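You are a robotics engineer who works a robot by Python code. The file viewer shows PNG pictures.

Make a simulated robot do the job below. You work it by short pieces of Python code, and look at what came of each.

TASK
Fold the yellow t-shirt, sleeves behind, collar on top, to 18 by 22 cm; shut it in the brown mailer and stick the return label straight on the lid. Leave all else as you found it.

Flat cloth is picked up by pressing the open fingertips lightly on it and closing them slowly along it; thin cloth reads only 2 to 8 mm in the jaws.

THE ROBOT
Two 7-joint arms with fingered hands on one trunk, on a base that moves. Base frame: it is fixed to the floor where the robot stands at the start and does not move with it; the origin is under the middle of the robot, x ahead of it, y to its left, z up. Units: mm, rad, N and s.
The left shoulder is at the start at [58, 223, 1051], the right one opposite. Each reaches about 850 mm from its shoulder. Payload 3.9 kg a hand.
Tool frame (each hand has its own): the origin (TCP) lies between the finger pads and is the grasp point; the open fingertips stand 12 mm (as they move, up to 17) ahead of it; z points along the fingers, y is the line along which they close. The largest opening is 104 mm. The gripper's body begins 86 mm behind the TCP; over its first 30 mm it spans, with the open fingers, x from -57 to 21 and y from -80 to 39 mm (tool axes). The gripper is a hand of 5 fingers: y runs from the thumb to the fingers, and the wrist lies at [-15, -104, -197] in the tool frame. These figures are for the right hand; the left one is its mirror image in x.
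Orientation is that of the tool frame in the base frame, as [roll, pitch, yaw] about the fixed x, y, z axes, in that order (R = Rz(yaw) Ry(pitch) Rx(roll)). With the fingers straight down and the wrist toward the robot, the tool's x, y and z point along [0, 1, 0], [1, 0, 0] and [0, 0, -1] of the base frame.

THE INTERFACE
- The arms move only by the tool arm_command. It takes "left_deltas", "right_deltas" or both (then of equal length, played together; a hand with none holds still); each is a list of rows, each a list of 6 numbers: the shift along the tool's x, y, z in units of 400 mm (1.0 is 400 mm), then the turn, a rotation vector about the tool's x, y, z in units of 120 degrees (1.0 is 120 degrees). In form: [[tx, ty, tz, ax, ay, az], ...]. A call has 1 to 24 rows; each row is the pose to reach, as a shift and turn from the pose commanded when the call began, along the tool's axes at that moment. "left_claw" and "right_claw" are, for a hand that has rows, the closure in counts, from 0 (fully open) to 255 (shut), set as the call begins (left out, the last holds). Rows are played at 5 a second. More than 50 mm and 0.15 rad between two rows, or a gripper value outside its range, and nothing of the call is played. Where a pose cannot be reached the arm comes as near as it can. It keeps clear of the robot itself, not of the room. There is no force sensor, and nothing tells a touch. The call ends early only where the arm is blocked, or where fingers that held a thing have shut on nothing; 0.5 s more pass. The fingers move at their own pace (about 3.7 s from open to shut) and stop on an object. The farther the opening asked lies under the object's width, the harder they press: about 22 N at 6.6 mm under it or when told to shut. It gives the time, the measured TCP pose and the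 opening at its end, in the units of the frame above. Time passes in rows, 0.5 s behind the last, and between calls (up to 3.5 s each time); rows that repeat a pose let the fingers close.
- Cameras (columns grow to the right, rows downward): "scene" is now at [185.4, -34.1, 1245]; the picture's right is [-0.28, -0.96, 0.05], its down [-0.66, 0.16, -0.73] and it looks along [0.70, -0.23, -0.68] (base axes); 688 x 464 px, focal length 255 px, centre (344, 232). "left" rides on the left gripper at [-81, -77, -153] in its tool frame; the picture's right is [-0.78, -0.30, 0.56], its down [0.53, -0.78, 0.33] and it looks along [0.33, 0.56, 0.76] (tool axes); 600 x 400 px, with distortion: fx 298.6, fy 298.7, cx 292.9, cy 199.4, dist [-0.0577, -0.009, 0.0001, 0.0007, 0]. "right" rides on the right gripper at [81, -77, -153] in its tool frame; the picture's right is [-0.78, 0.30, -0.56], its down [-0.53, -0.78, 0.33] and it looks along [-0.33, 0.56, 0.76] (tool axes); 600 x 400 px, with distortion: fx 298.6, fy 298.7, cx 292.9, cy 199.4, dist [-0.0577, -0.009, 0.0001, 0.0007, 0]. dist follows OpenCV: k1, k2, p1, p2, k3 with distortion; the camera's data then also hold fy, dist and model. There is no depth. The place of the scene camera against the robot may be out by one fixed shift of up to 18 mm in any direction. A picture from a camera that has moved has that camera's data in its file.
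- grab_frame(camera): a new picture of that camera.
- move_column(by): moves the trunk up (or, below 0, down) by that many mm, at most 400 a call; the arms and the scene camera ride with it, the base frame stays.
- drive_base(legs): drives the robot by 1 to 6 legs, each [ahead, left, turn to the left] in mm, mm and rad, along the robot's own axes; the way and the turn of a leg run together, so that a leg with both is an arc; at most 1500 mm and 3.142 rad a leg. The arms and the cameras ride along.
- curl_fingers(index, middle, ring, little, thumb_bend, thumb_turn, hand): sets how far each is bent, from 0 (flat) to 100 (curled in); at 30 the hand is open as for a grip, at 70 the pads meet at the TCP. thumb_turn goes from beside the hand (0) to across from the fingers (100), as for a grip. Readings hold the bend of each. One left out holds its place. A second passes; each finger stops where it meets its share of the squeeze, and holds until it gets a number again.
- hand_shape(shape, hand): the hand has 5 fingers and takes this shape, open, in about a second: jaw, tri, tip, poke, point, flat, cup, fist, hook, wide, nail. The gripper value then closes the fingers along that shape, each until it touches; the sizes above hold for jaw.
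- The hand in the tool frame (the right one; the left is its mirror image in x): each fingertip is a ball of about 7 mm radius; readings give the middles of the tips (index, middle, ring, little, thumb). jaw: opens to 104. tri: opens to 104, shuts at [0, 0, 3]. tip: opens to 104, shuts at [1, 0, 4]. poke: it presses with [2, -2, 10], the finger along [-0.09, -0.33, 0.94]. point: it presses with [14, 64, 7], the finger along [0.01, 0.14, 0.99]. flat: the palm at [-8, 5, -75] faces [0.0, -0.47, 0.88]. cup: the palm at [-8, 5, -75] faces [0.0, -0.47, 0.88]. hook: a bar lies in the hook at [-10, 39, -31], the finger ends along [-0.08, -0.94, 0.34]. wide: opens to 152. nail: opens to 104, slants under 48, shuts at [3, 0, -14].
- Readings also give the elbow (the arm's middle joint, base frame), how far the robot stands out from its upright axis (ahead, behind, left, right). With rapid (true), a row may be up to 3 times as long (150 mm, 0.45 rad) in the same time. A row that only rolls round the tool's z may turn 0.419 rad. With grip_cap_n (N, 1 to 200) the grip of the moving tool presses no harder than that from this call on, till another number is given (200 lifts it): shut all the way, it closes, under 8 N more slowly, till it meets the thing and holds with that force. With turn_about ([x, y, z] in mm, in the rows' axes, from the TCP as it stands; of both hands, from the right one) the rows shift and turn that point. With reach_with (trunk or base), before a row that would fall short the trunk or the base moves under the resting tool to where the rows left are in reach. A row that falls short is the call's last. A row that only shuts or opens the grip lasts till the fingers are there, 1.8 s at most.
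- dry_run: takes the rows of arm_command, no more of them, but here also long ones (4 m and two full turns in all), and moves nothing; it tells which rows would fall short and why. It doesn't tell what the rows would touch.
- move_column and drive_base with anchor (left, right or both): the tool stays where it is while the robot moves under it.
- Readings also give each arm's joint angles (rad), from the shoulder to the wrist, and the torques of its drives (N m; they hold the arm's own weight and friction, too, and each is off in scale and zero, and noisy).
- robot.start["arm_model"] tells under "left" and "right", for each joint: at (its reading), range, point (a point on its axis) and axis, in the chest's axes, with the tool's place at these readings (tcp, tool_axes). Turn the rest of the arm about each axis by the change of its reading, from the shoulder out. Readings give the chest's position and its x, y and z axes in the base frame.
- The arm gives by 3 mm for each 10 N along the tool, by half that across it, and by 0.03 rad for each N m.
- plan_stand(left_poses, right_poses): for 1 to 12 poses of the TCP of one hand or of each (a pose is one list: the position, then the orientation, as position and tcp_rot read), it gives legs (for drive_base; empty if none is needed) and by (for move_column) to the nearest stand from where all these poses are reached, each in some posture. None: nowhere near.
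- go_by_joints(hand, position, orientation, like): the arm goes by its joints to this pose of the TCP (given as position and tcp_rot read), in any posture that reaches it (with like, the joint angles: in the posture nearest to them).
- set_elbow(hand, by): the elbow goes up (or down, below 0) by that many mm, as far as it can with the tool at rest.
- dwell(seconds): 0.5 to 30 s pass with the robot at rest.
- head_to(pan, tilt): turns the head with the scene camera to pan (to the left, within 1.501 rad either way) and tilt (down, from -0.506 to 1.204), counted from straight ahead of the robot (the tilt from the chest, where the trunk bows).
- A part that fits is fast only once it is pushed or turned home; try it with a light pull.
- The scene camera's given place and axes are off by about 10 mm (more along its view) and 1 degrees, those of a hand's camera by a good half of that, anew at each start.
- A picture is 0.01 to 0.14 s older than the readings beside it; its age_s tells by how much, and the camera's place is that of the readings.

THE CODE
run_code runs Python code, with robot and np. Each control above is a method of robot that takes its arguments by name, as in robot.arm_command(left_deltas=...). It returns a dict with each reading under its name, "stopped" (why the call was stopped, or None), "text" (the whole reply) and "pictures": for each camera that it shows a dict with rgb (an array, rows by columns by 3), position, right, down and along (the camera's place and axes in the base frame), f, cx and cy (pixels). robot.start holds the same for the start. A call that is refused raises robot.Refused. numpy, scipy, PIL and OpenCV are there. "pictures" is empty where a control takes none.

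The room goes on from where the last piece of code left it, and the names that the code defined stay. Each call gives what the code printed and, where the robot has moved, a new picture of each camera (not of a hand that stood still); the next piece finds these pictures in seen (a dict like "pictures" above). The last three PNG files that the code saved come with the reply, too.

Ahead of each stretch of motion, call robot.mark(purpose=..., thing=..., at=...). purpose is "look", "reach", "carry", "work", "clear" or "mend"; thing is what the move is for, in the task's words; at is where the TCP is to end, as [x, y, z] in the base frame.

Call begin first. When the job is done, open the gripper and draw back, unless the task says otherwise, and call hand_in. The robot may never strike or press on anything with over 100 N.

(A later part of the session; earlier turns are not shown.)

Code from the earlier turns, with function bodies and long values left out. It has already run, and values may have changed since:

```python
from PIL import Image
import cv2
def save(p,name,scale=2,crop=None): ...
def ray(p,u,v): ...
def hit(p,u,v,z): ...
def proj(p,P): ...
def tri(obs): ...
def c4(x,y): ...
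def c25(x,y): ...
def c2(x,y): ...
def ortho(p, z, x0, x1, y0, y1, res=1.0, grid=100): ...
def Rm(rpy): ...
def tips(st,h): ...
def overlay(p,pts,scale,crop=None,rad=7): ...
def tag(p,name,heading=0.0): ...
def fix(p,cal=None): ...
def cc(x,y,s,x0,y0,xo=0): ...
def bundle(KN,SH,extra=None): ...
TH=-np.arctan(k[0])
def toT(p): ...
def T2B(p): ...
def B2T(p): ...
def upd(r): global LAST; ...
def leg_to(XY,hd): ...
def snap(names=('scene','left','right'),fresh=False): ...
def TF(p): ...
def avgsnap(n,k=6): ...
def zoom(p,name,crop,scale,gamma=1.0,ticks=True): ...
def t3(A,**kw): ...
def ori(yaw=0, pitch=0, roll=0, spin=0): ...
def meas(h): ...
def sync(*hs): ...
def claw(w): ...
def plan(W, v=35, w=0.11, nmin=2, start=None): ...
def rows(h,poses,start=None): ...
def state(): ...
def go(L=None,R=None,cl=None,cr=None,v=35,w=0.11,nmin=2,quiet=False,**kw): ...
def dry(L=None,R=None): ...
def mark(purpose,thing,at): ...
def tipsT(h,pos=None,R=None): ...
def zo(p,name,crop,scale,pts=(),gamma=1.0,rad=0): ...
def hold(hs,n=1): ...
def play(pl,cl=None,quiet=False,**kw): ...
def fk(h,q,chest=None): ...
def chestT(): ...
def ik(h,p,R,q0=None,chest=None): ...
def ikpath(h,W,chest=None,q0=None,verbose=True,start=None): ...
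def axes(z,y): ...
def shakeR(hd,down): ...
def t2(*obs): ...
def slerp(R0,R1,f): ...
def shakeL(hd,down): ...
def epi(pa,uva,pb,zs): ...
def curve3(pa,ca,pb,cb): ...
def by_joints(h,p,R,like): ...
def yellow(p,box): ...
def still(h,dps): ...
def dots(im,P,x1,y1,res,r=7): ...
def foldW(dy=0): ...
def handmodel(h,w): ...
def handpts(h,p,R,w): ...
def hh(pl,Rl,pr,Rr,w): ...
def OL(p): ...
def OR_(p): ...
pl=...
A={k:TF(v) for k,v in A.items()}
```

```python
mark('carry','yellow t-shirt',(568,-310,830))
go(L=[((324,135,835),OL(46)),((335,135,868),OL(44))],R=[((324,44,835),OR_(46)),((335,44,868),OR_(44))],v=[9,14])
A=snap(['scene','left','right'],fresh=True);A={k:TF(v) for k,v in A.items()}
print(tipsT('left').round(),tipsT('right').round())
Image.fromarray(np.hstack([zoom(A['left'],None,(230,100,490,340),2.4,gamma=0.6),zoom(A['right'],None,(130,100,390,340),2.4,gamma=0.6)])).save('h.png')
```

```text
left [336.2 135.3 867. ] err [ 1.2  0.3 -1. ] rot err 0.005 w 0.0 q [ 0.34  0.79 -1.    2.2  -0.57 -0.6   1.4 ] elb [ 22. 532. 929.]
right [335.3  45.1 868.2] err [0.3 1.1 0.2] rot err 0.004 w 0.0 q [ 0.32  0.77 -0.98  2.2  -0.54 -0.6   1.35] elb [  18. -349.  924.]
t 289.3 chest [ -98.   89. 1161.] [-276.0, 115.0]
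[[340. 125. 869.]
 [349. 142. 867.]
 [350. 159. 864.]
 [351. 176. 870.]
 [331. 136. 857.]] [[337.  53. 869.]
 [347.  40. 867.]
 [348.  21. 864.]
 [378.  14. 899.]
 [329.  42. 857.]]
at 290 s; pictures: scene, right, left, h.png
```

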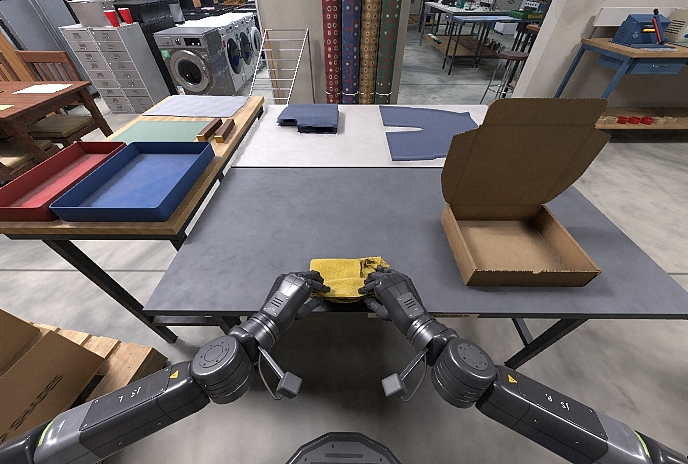

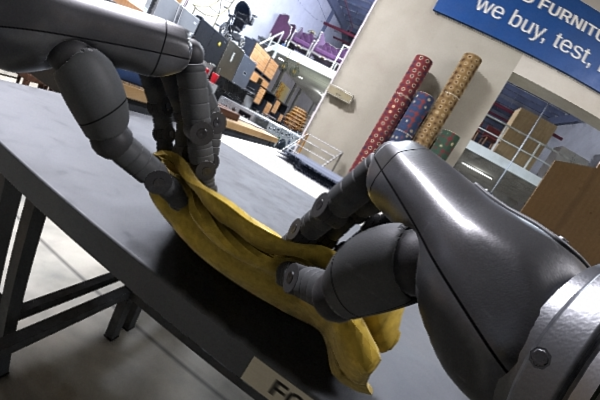

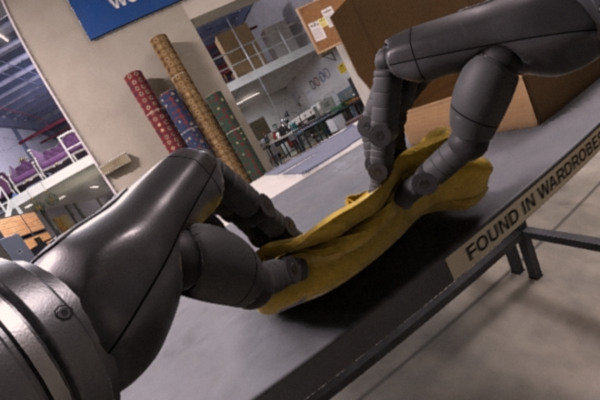

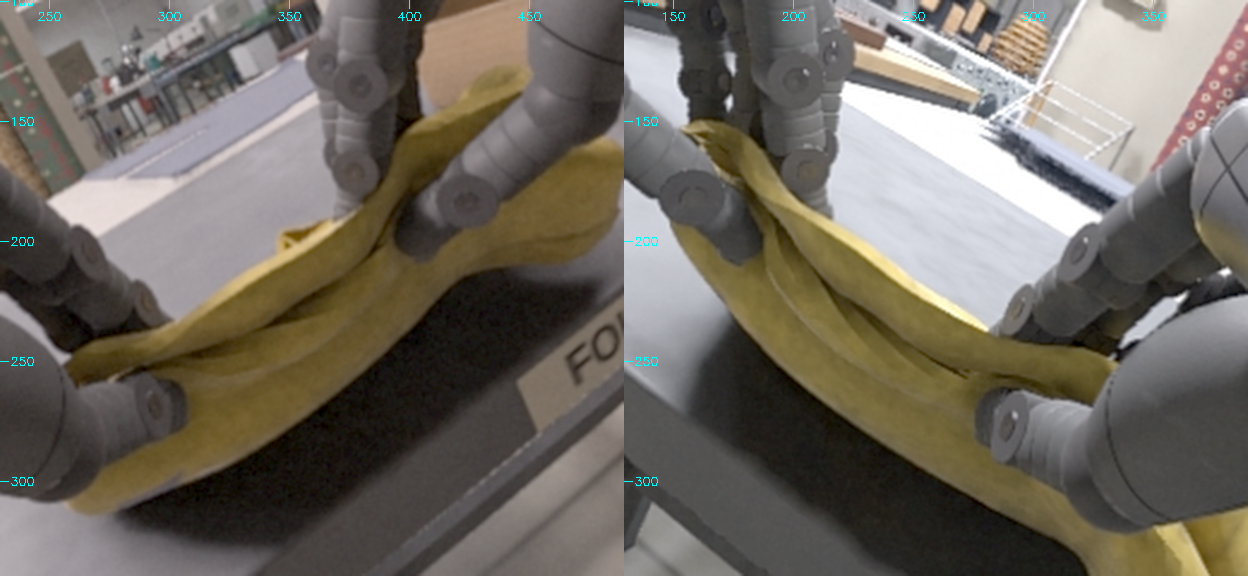

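```python
W=[(362,918,40),(405,965,32),(440,1010,26),(450,1060,24)]
go(L=[((x,135,z),OL(p)) for x,z,p in W],R=[((x,44,z),OR_(p)) for x,z,p in W],v=22)
A=snap(['scene','left','right'],fresh=True);A={k:TF(v) for k,v in A.items()}
S=A['scene']
zoom(S,'s.png',(270,140,450,300),5.5)
```

```text
left [ 452.5  135.  1058.3] err [ 2.5 -0.  -1.7] rot err 0.007 w 0.0 q [ 1.33  0.72 -1.11  2.    0.81 -1.02  0.93] elb [ 192.  513. 1093.]
right [ 451.7   45.  1059.1] err [ 1.7  1.  -0.9] rot err 0.004 w 0.0 q [ 1.3   0.7  -1.07  2.    0.8  -1.04  0.92] elb [ 193. -331. 1087.]
t 292.5 chest [ -96.   89. 1161.] [-276.0, 115.0]
at 294 s; pictures: scene, right, left, s.png
```

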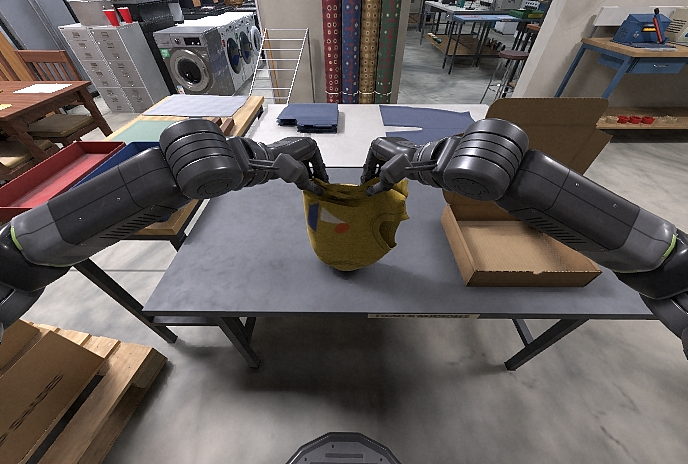

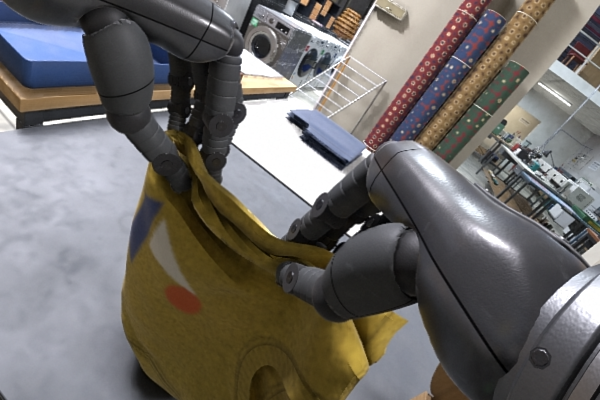

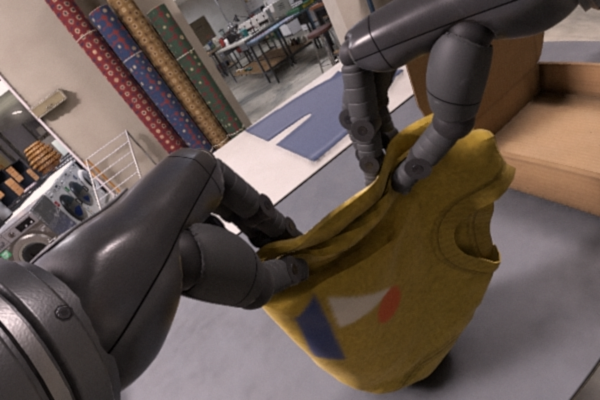

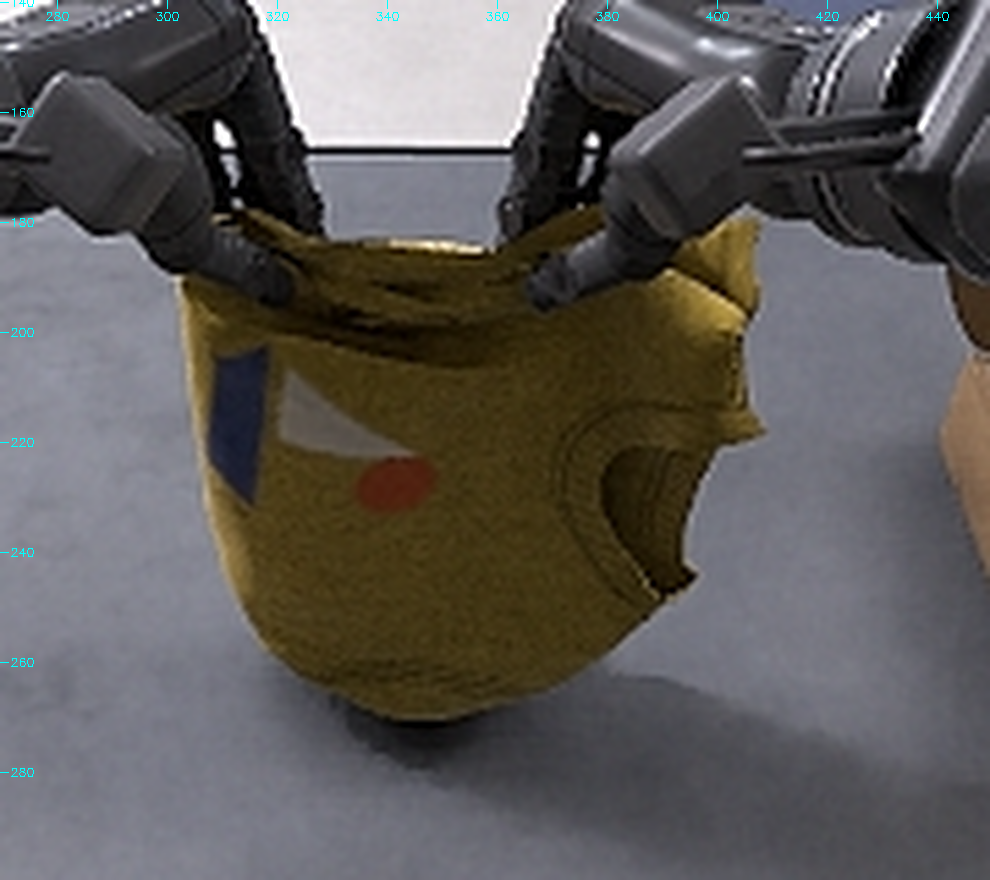

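```python
A['scene']=S=TF(avgsnap('scene',3))
print('sun',t3(A,scene=(341.5,227.5),left=(389,304),right=(182,300)))
print('sail tip',t3(A,scene=(346,222.5),left=(390,288),right=(195,293)))
print('neck top',t3(A,scene=(408.5,218),left=(515,172)))
print('neck bot',t3(A,scene=(396,244.5),left=(500,262)))
print('hull',t3(A,scene=(315.5,232),left=(343,359),right=(131,260)))
print('hem',t3(A,scene=(407,180),right=(406,320)))
zoom(A['left'],'l.png',(240,100,540,400),3.3,gamma=0.7)
zoom(A['right'],'r.png',(110,110,420,400),3.3,gamma=0.7)
for x in (440,460,480,500,520):
    p=S;u,v=345,270
    o=np.array(p['position']);q=hit(p,u,v,800);t=(x-o[0])/(q[0]-o[0]);print((o+t*(q-o)).round(), proj(A['left'],o+t*(q-o)).round(),proj(A['right'],o+t*(q-o)).round())
```

```text
sun (array([438.1,  94.3, 960.1]), [1.4, 1.0, 0.7])
sail tip (array([439. ,  86.5, 975. ]), [3.2, 1.4, 2.1])
neck top (array([ 413.9,  -37.1, 1008.7]), [1.5, 1.5])
neck bot (array([425.7, -23.3, 912. ]), [8.3, 8.3])
hull (array([437. , 151.6, 949.1]), [2.4, 1.0, 1.4])
hem (array([ 471.9,  -35.8, 1058.8]), [0.3, 0.3])
[440.  85. 806.] [[432. 367.]] [[155. 378.]]
[460.  85. 779.] [[424. 364.]] [[163. 373.]]
[480.  85. 752.] [[417. 361.]] [[171. 369.]]
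[500.  85. 725.] [[410. 358.]] [[177. 366.]]
[520.  85. 698.] [[405. 356.]] [[182. 363.]]
at 294 s; pictures: l.png, r.png
```

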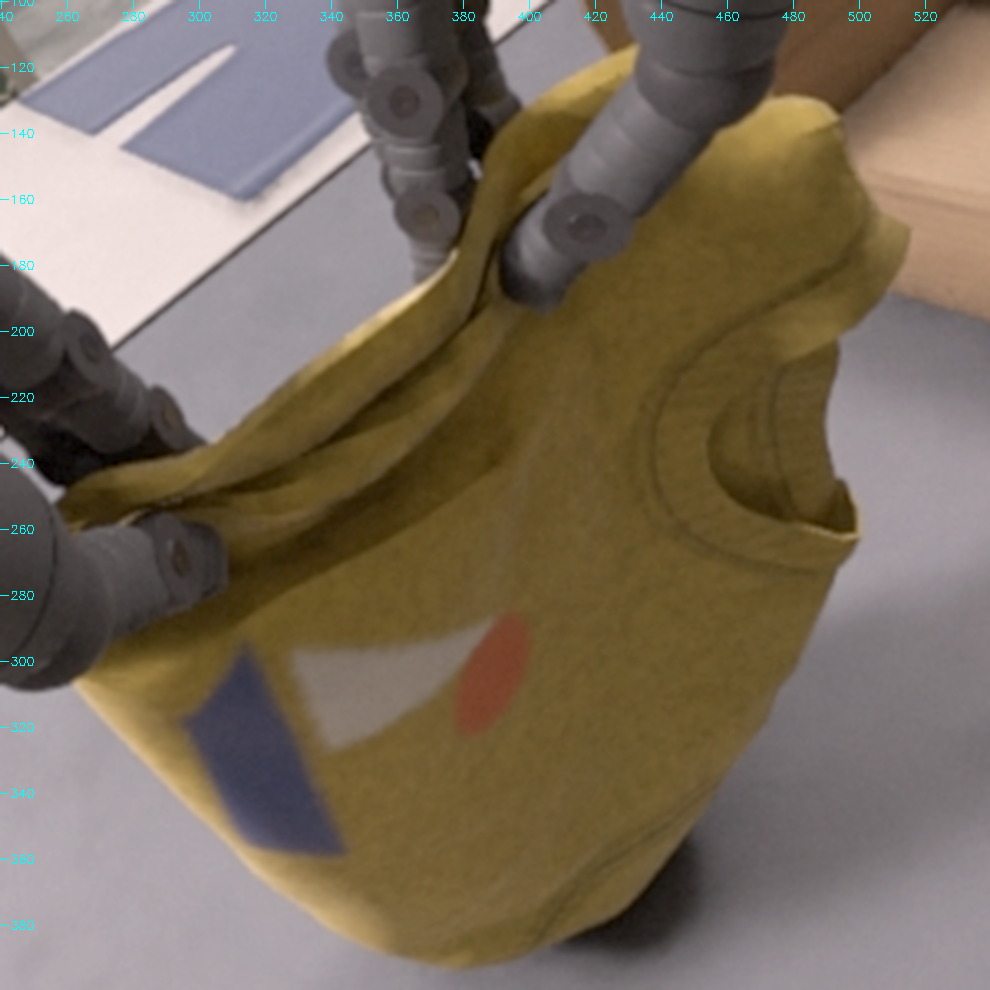

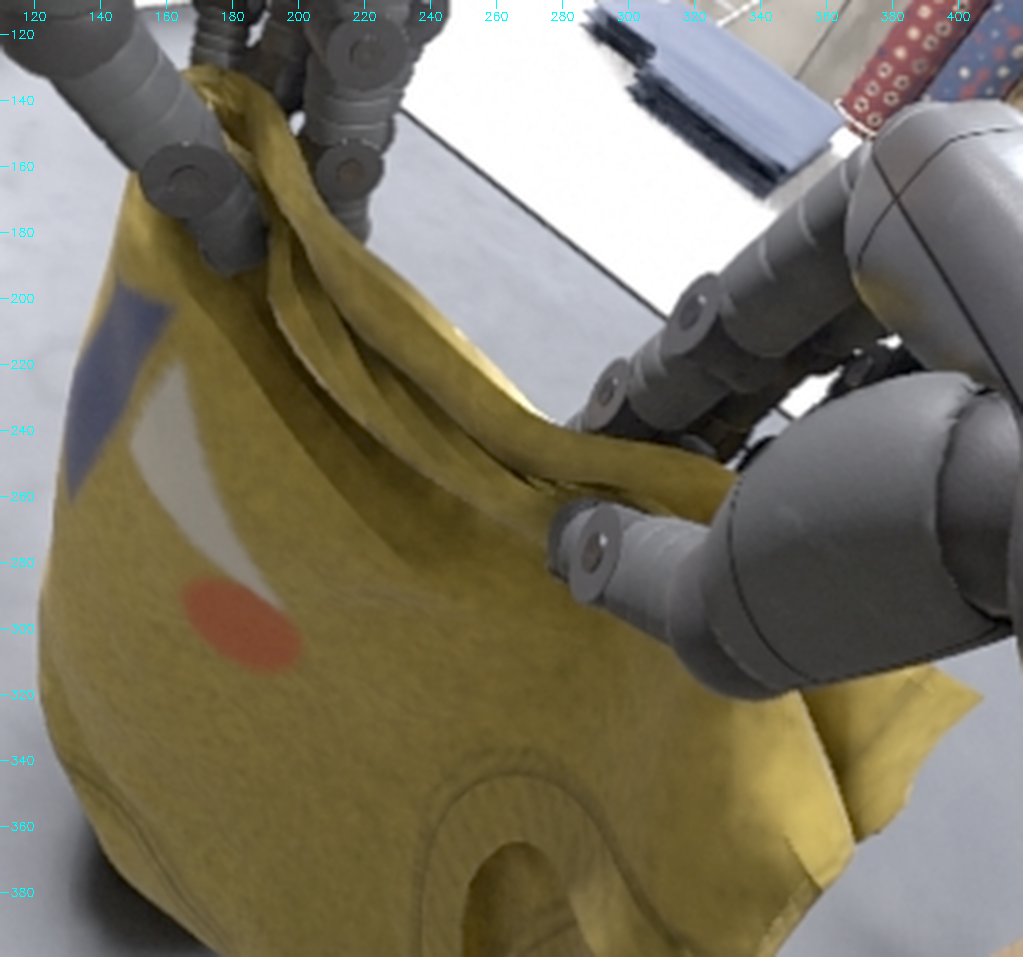

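```python
def vortho(p,X,y0,y1,z0,z1,res=0.6,grid=20,gamma=0.7):
    ys=np.arange(y1,y0,-res);zs=np.arange(z1,z0,-res);Z,Y=np.meshgrid(zs,ys,indexing='ij')
    P=np.stack([np.full(Z.size,X),Y.ravel(),Z.ravel()],1);uv=proj(p,P)
    m=uv.reshape(Z.shape+(2,)).astype(np.float32)
    im=cv2.remap(np.ascontiguousarray(p['rgb']),m[...,0],m[...,1],cv2.INTER_CUBIC);im=(255*(im/255.)**gamma).astype(np.uint8)
    ov=im.copy()
    for g in np.arange(np.ceil(z0/grid)*grid,z1,grid): cv2.line(ov,(0,int((z1-g)/res)),(im.shape[1],int((z1-g)/res)),(0,255,255),1)
    for g in np.arange(np.ceil(y0/grid)*grid,y1,grid): cv2.line(ov,(int((y1-g)/res),0),(int((y1-g)/res),im.shape[0]),(0,255,255),1)
    im=cv2.addWeighted(im,0.75,ov,0.25,0)
    for g in np.arange(np.ceil(z0/grid)*grid,z1,grid): cv2.putText(im,str(int(g)),(2,int((z1-g)/res)-2),0,0.4,(255,255,255),1)
    for g in np.arange(np.ceil(y0/(2*grid))*2*grid,y1,2*grid): cv2.putText(im,str(int(g)),(int((y1-g)/res)+2,12),0,0.4,(255,255,255),1)
    return im
Image.fromarray(np.hstack([vortho(A[k],437,-80,210,740,1090,res=0.6) for k in ('left','scene','right')])).save('o.png')
print([A[k]['position'] for k in ('left','scene','right')])
```

```text
[array([ 296.37,  142.97, 1185.25]), array([  45.42,   83.75, 1340.89]), array([ 305.58,   37.91, 1179.83])]
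at 294 s; pictures: o.png
```

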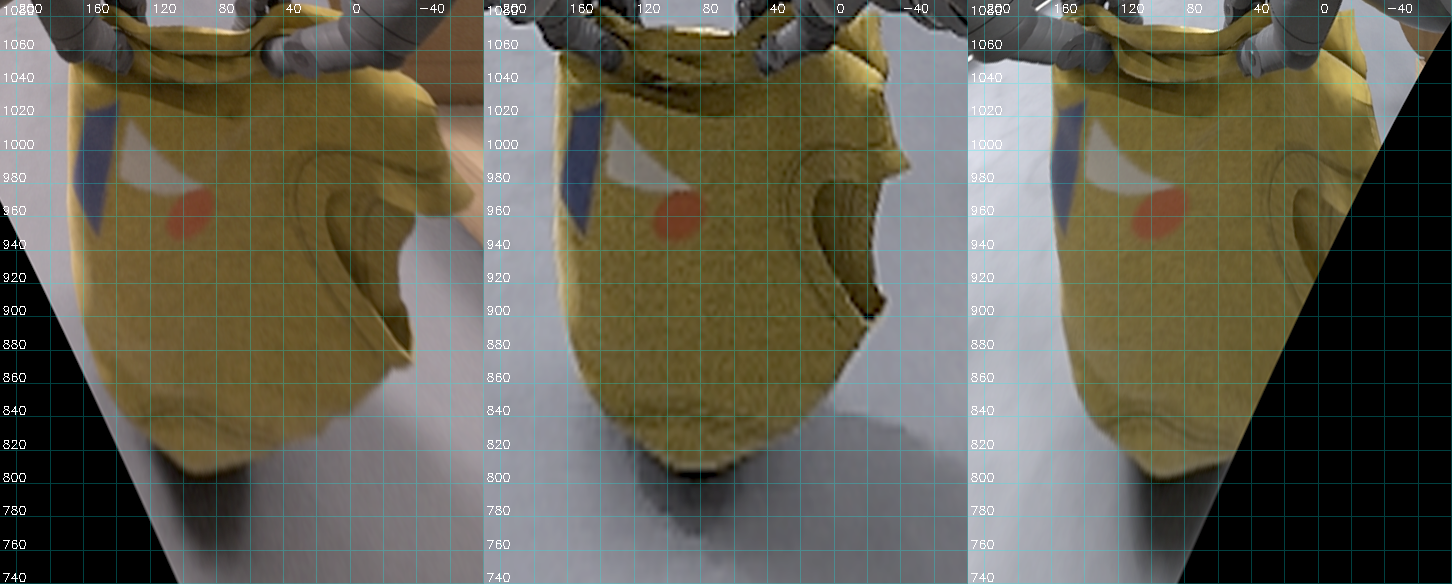

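```python
mark('mend','yellow t-shirt',(480,135,1190))
L=[((480,135,1190),OL(24))];R=[((480,44,1190),OR_(24))]
ikpath('left',L);ikpath('right',R)
go(L=L,R=R,v=25)
A=snap(['scene','left','right'],fresh=True);A={k:TF(v) for k,v in A.items()}
S=A['scene']
Image.fromarray(np.hstack([vortho(A[k],467,-80,210,820,1220,res=0.6) for k in ('left','scene','right')])).save('o.png')
```

```text
left [ 480.  135. 1190.] err 0.0 q [ 1.64  0.61 -1.07  1.75  1.11 -1.14  0.79] margin 0.76 j4 elb [ 220.  487. 1174.] wr [ 382.  225. 1295.]
right [ 480.   44. 1190.] err 0.0 q [ 1.62  0.61 -1.04  1.75  1.1  -1.16  0.78] margin 0.76 j4 elb [ 220. -306. 1170.] wr [ 382.  -46. 1295.]
left [ 482.9  135.3 1188.5] err [ 2.9  0.3 -1.5] rot err 0.007 w 0.0 q [ 1.59  0.6  -1.    1.75  1.09 -1.17  0.76] elb [ 223.  483. 1163.]
right [ 482.    45.7 1189.1] err [ 2.   1.7 -0.9] rot err 0.004 w 0.0 q [ 1.58  0.58 -0.99  1.75  1.07 -1.19  0.76] elb [ 225. -301. 1160.]
t 296.2 chest [ -96.   89. 1162.] [-276.0, 115.0]
at 297 s; pictures: scene, right, left, o.png
```

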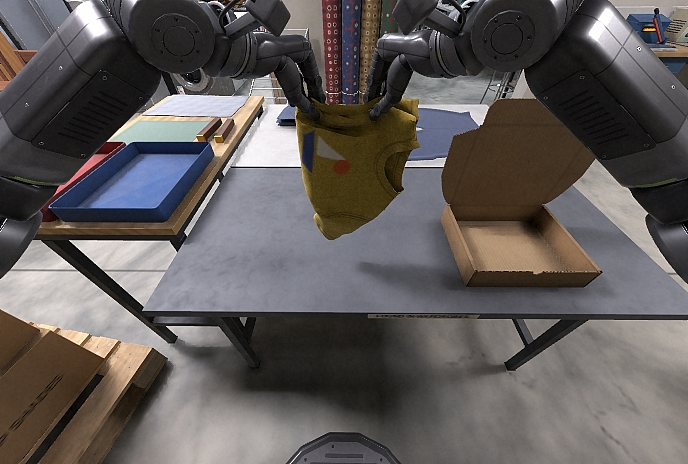

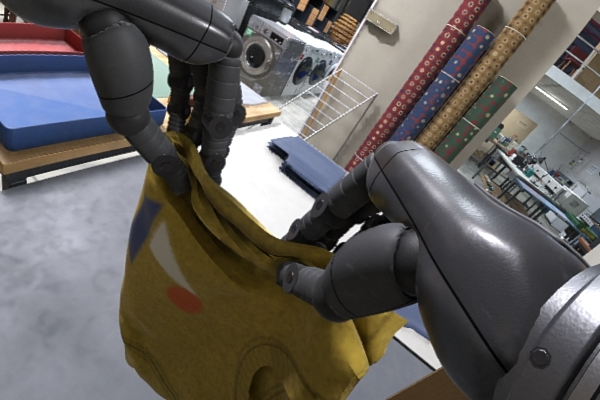

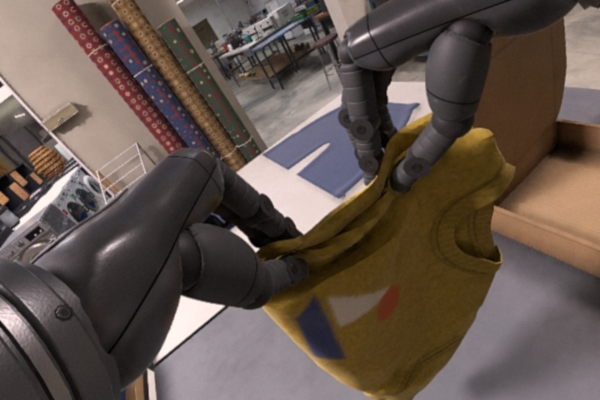

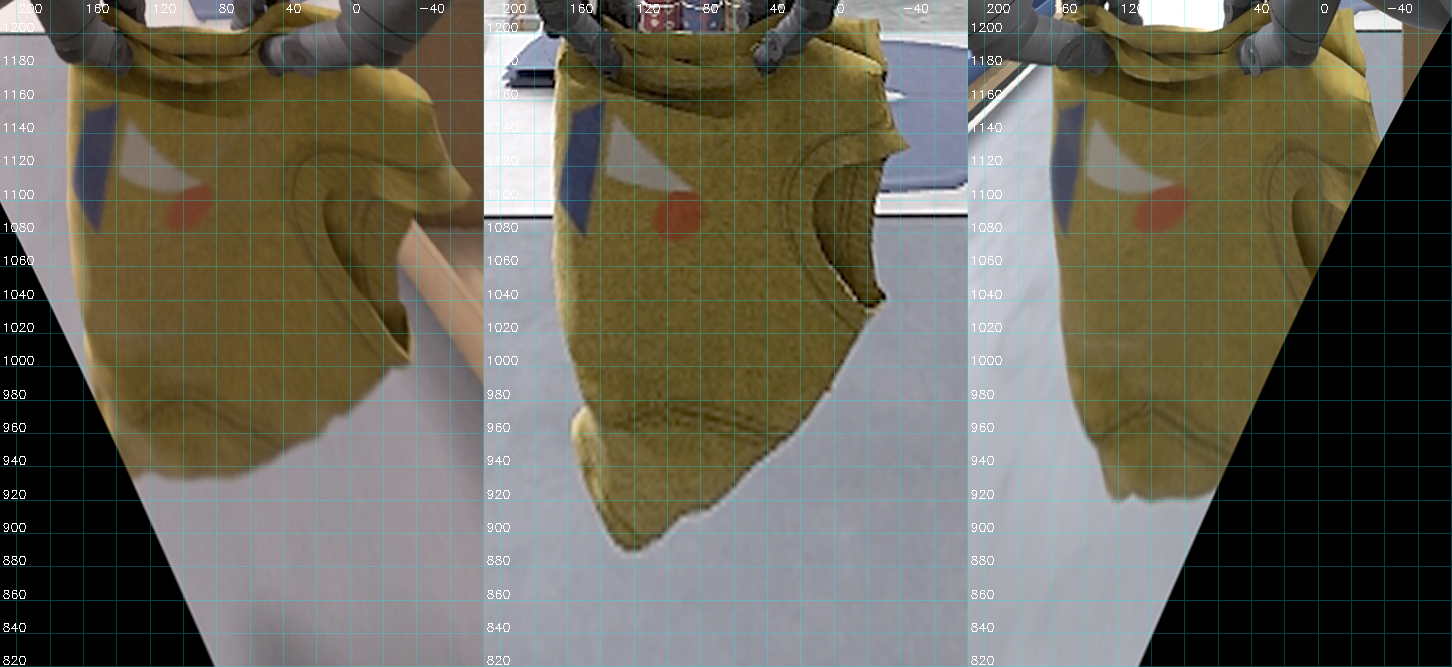

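```python
A['scene']=S=TF(avgsnap('scene',4))
zoom(S,'s.png',(285,85,435,255),6,gamma=0.75)
zoom(A['left'],'l.png',(320,300,500,400),5,gamma=0.7)
zoom(A['right'],'r.png',(100,290,260,400),5,gamma=0.7)
```

```text
at 297 s; pictures: s.png, l.png, r.png
```

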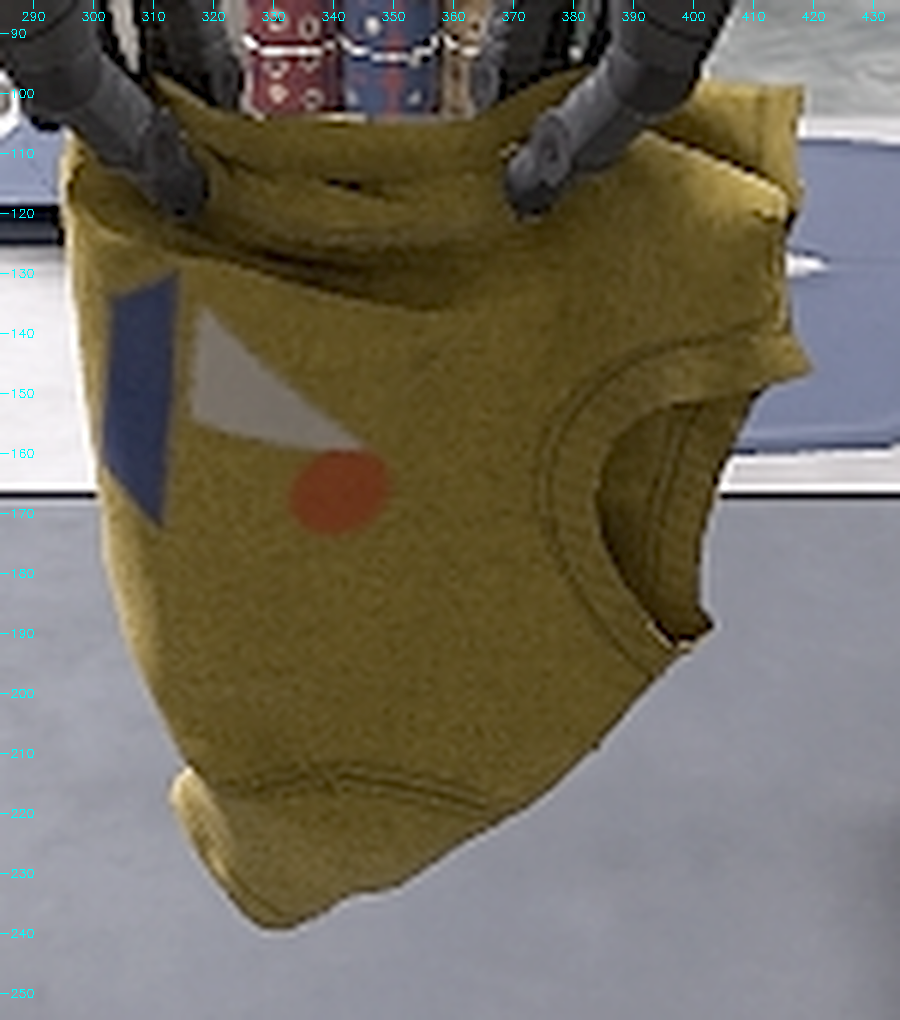

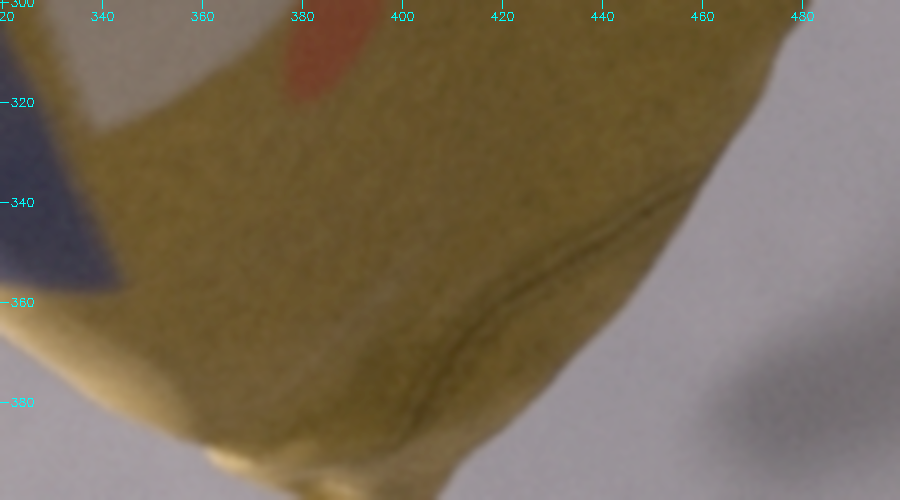

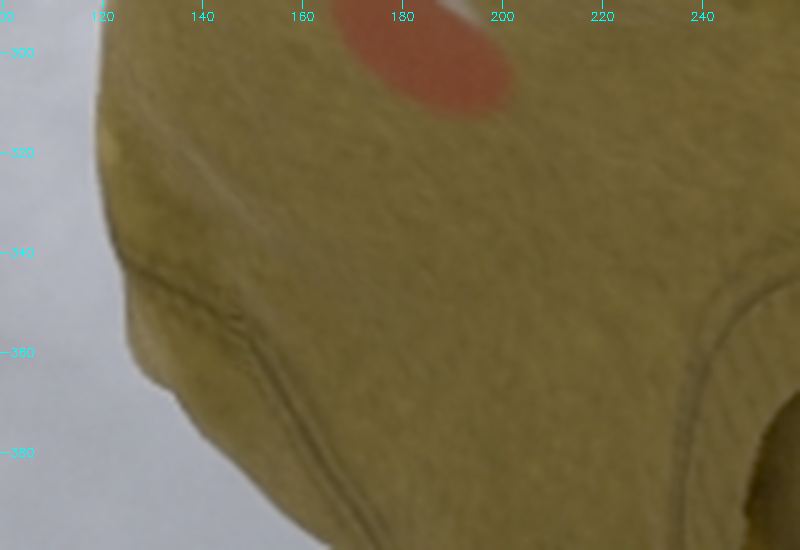

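```python
mark('carry','yellow t-shirt',(480,-283,1190))
leg=leg_to([-75,-330],TH);print(leg)
r=upd(robot.drive_base(legs=[leg]));sync();state()
A=snap(['scene','left','right'],fresh=True);A={k:TF(v) for k,v in A.items()}
S=A['scene']
Image.fromarray(np.hstack([ortho(S,862,360,680,-560,-160,res=0.7,grid=20),ortho(S,803,360,680,-560,-160,res=0.7,grid=20)])).save('o.png')
```

```text
[4.916820566436795, -416.9467120999817, -0.0017352020283978864]
left [ 487.2 -281.8 1187.7] err [0. 0. 0.] rot err 0.000 w 0.0 q [ 1.59  0.6  -1.    1.75  1.09 -1.17  0.76] elb [ 227.   67. 1162.]
right [ 486.  -371.7 1188.8] err [0. 0. 0.] rot err 0.000 w 0.0 q [ 1.58  0.58 -0.99  1.75  1.07 -1.19  0.76] elb [ 227. -717. 1160.]
t 300.4 chest [ -92. -327. 1162.] [-277.0, 115.0]
at 301 s; pictures: scene, right, left, o.png
```

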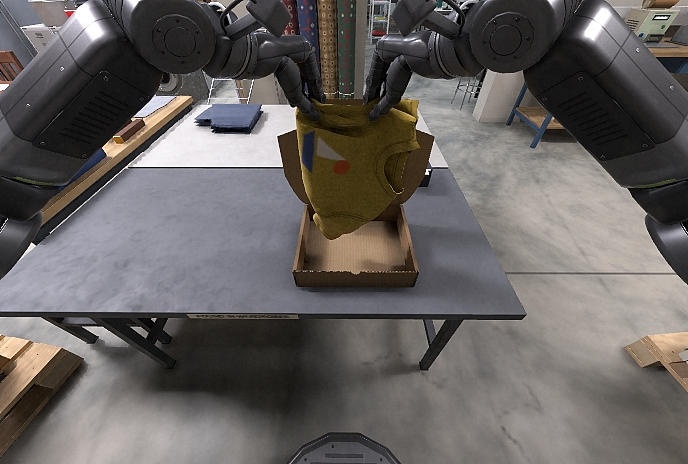

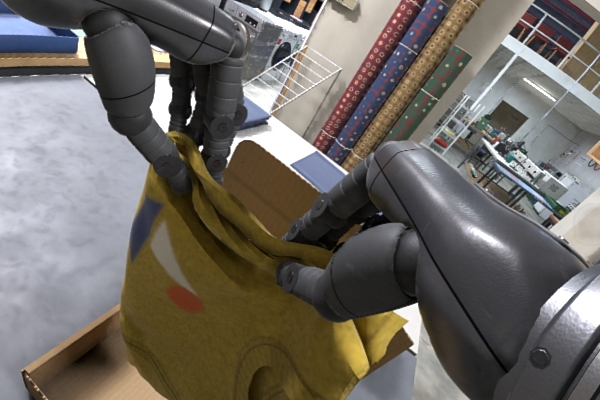

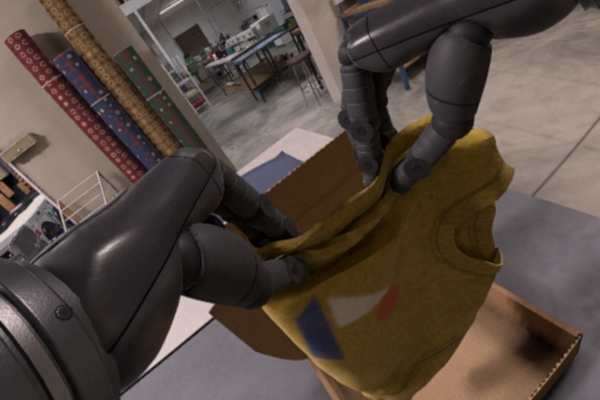

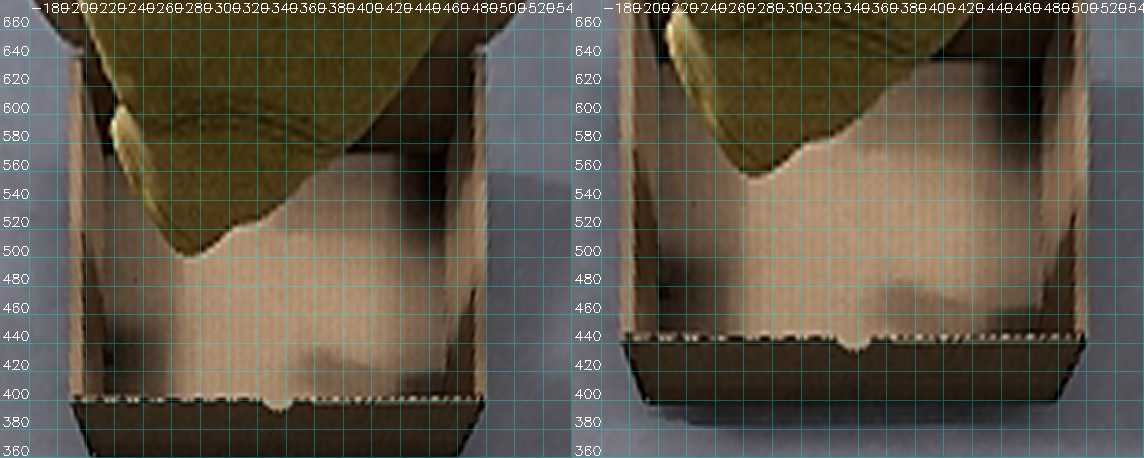

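```python
def rayXZ(p,u,v):
    o=np.array(p['position']);q=hit(p,u,v,o[2]-100);d=q-o;return o,d
def lineY(*obs):
    M=[];b=[]
    for p,(u,v) in obs:
        o,d=rayXZ(p,u,v);n=np.array([-d[2],d[0]]);n/=np.linalg.norm(n);M.append(n);b.append(n@o[[0,2]])
    x=np.linalg.lstsq(np.array(M),np.array(b),rcond=None)[0];return x.round(1),(np.array(M)@x-b).round(1)
zoom(A['right'],'r.png',(210,125,370,255),5,gamma=0.7)
zoom(A['left'],'l.png',(240,110,400,240),5,gamma=0.7)
zoom(S,'s.png',(265,85,445,215),5,gamma=0.7)
print(lineY((A['right'],(275,156)),(A['left'],(320,152)),(S,(342,99.5))))
```

```text
(array([ 638.5, 1154.2]), array([-1.5,  1.4,  0.1]))
at 301 s; pictures: r.png, l.png, s.png
```

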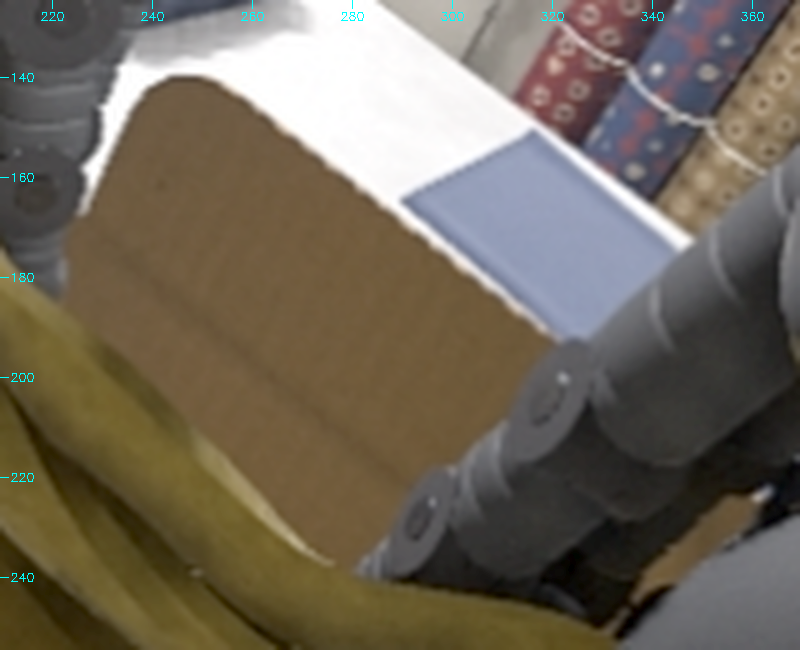

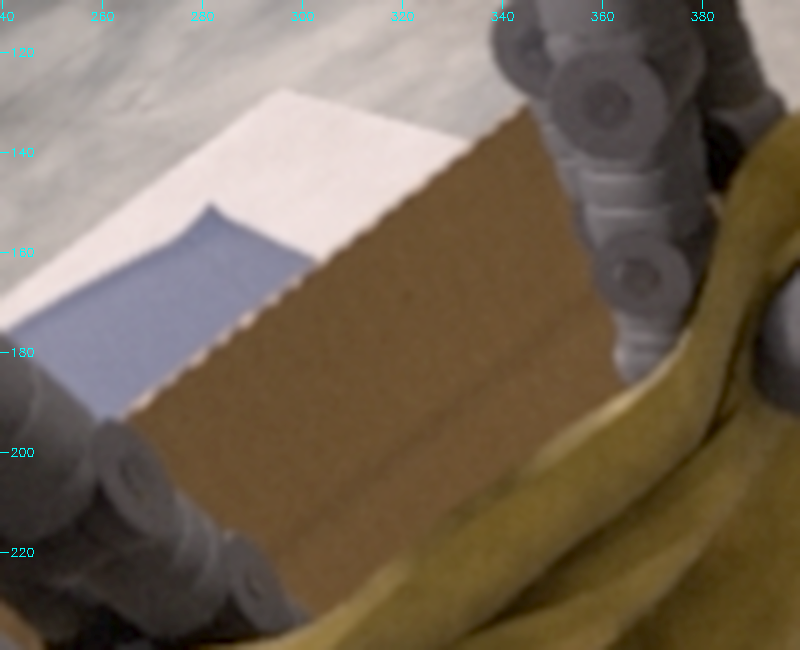

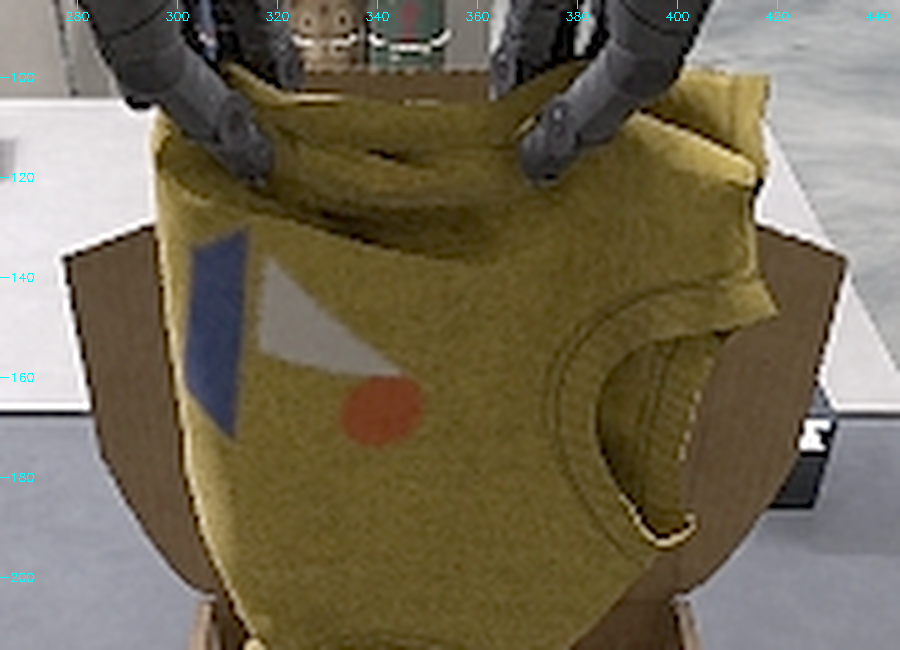

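```python
YL,YR=-283,-373.5
W=[(528,1140,24),(536,1108,24),(518,1080,23),(483,1035,21),(450,992,20)]
L=[((x,YL,z),OL(p)) for x,z,p in W];R=[((x,YR,z),OR_(p)) for x,z,p in W]
mark('carry','yellow t-shirt',(572,YL,836))
go(L=L,R=R,v=[20,14,14,14,14])
A=snap(['scene','left','right'],fresh=True);A={k:TF(v) for k,v in A.items()}
S=A['scene']
zoom(S,'s.png',(270,180,440,300),6,gamma=0.75)
```

```text
left [ 449.9 -283.3  991.9] err [-0.1 -0.3 -0.1] rot err 0.007 w 0.0 q [ 1.18  0.7  -1.12  1.99  0.72 -1.01  0.94] elb [ 188.   93. 1057.]
right [ 450.2 -372.5  992.3] err [0.2 1.  0.3] rot err 0.005 w 0.0 q [ 1.18  0.7  -1.1   1.98  0.73 -1.01  0.92] elb [ 186. -747. 1056.]
t 305.3 chest [ -92. -326. 1162.] [-277.0, 115.0]
at 307 s; pictures: scene, right, left, s.png
```

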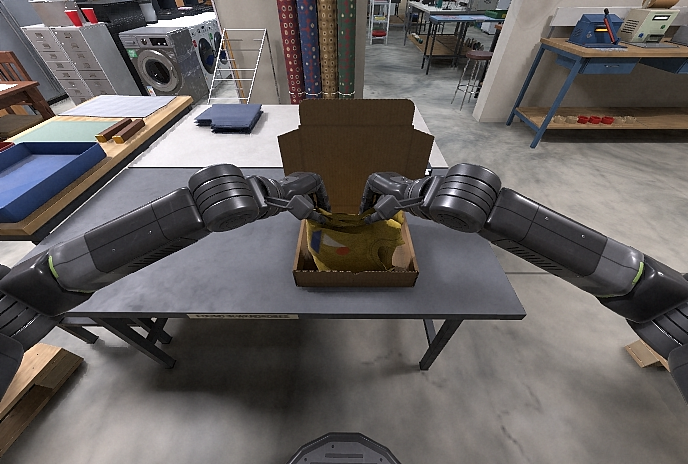

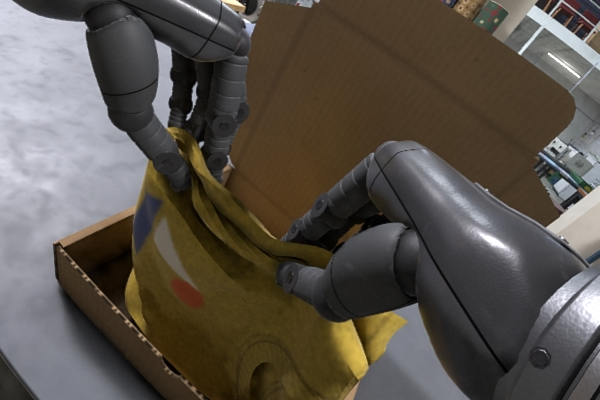

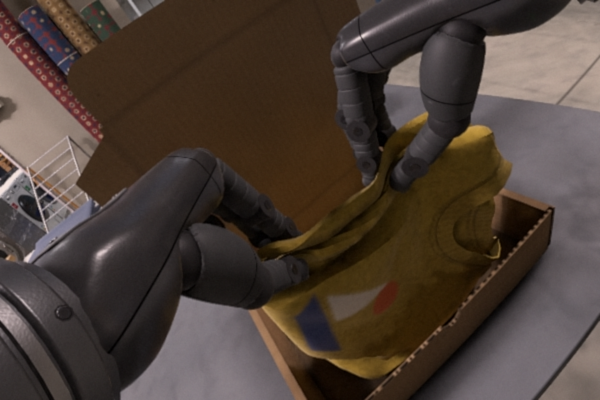

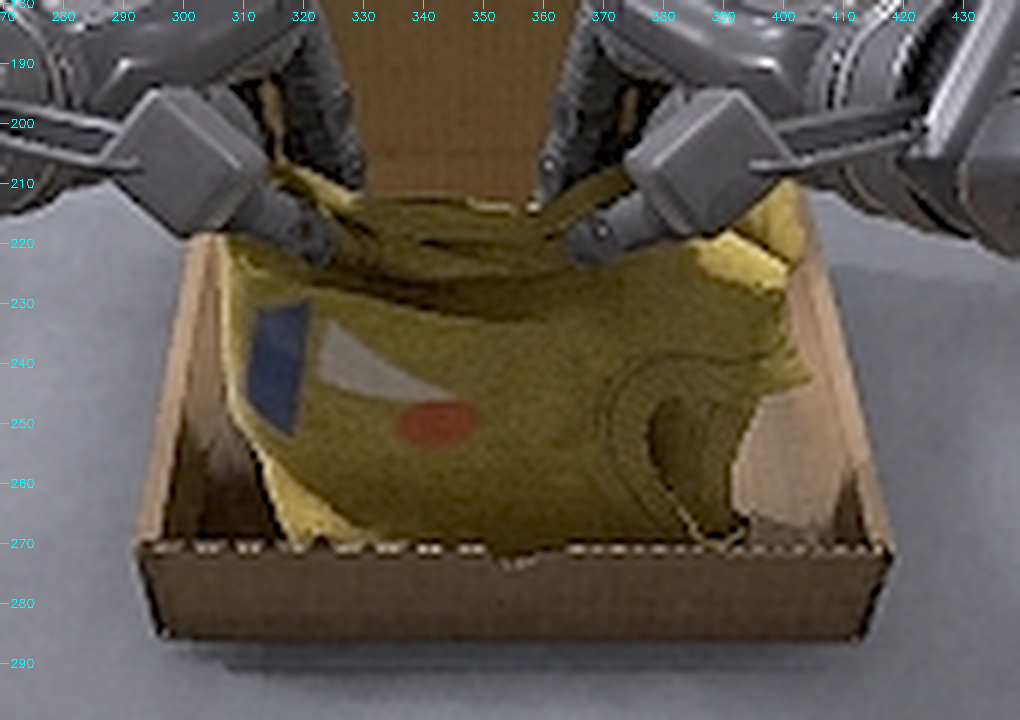

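```python
zoom(A['left'],'l.png',(240,200,560,400),3.4,gamma=0.6)
zoom(A['right'],'r.png',(45,190,330,400),3.6,gamma=0.6)
print('sun',t3(A,scene=(342,250),left=(385,298),right=(187,294)))
print('neckbot',t3(A,scene=(389,271),left=(498,257)))
```

```text
sun (array([ 436.9, -323.4,  892. ]), [1.1, 1.0, 0.6])
neckbot (array([ 415. , -435.9,  841.4]), [1.2, 1.2])
at 307 s; pictures: l.png, r.png
```

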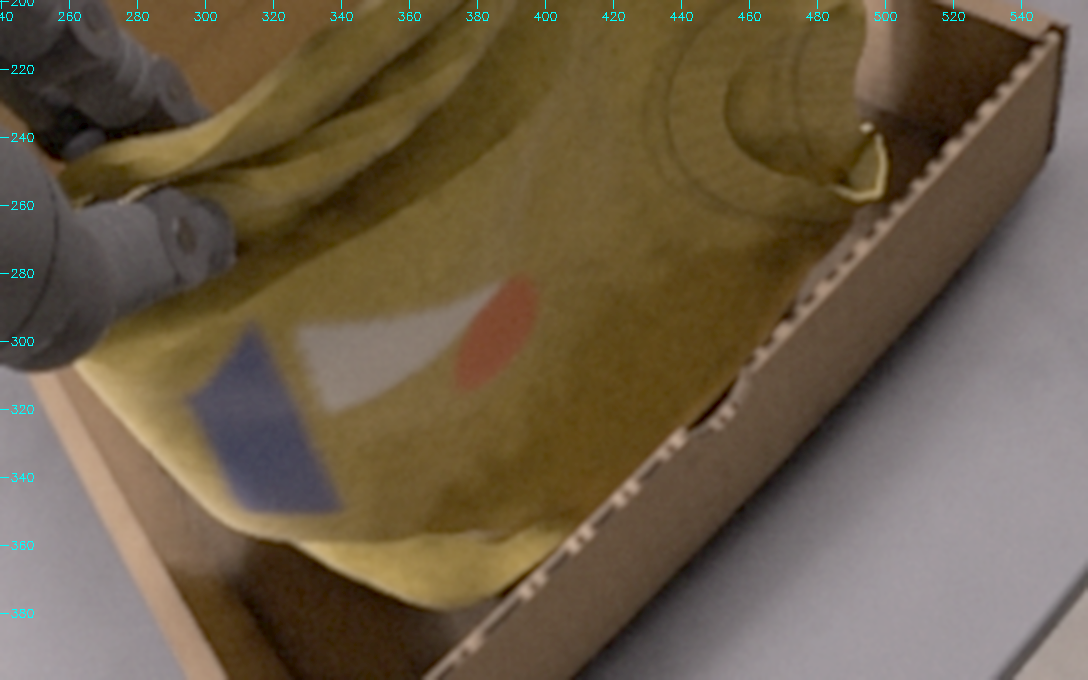

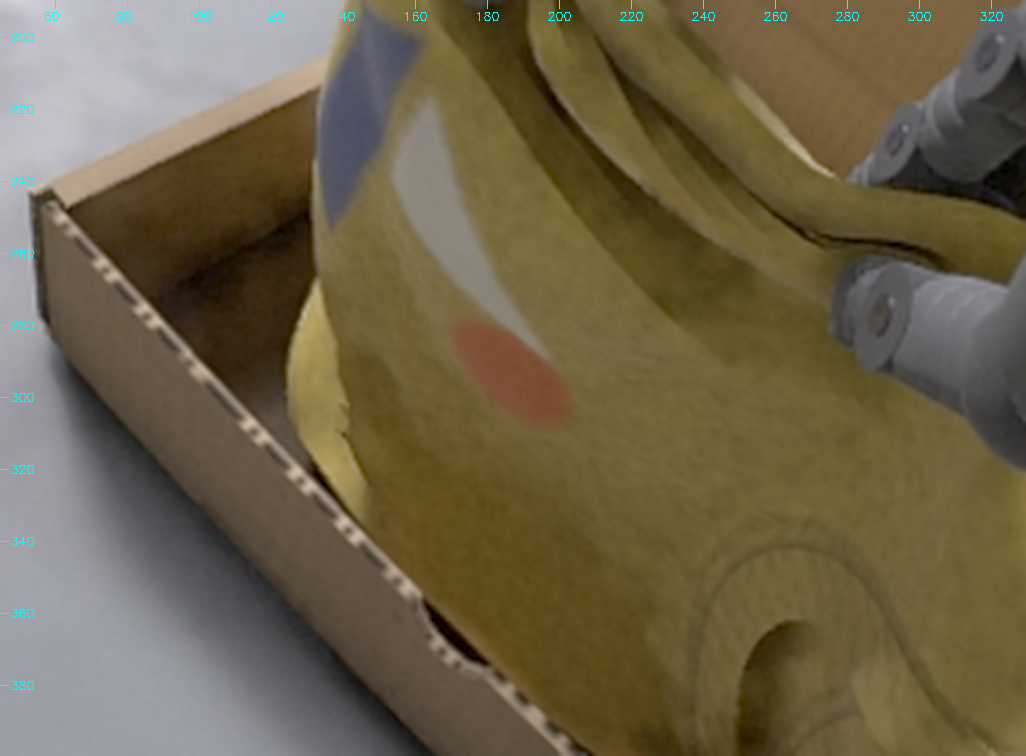

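```python
W=[(448,976,20),(478,962,19),(520,928,18),(550,885,17),(564,850,16)]
L=[((x,YL,z),OL(p)) for x,z,p in W];R=[((x,YR,z),OR_(p)) for x,z,p in W]
go(L=L,R=R,v=14)
A=snap(['scene','left','right'],fresh=True);A={k:TF(v) for k,v in A.items()}
S=A['scene']
zoom(S,'s.png',(270,180,440,300),6,gamma=0.75)
Image.fromarray(np.hstack([ortho(A[k],820,380,660,-510,-200,res=0.55,grid=20) for k in ('left','right')])).save('o.png')
```

```text
left [ 564.4 -283.4  849.8] err [ 0.4 -0.4 -0.2] rot err 0.009 w 0.0 q [ 1.12  0.47 -1.23  1.32  0.84 -0.62  0.59] elb [ 213.   26. 1021.]
right [ 563.9 -371.5  849.7] err [-0.1  2.  -0.3] rot err 0.009 w 0.0 q [ 1.11  0.46 -1.22  1.31  0.86 -0.62  0.56] elb [ 211. -679. 1019.]
t 310.1 chest [ -92. -326. 1162.] [-277.0, 115.0]
at 310 s; pictures: scene, right, left, s.png, o.png
```

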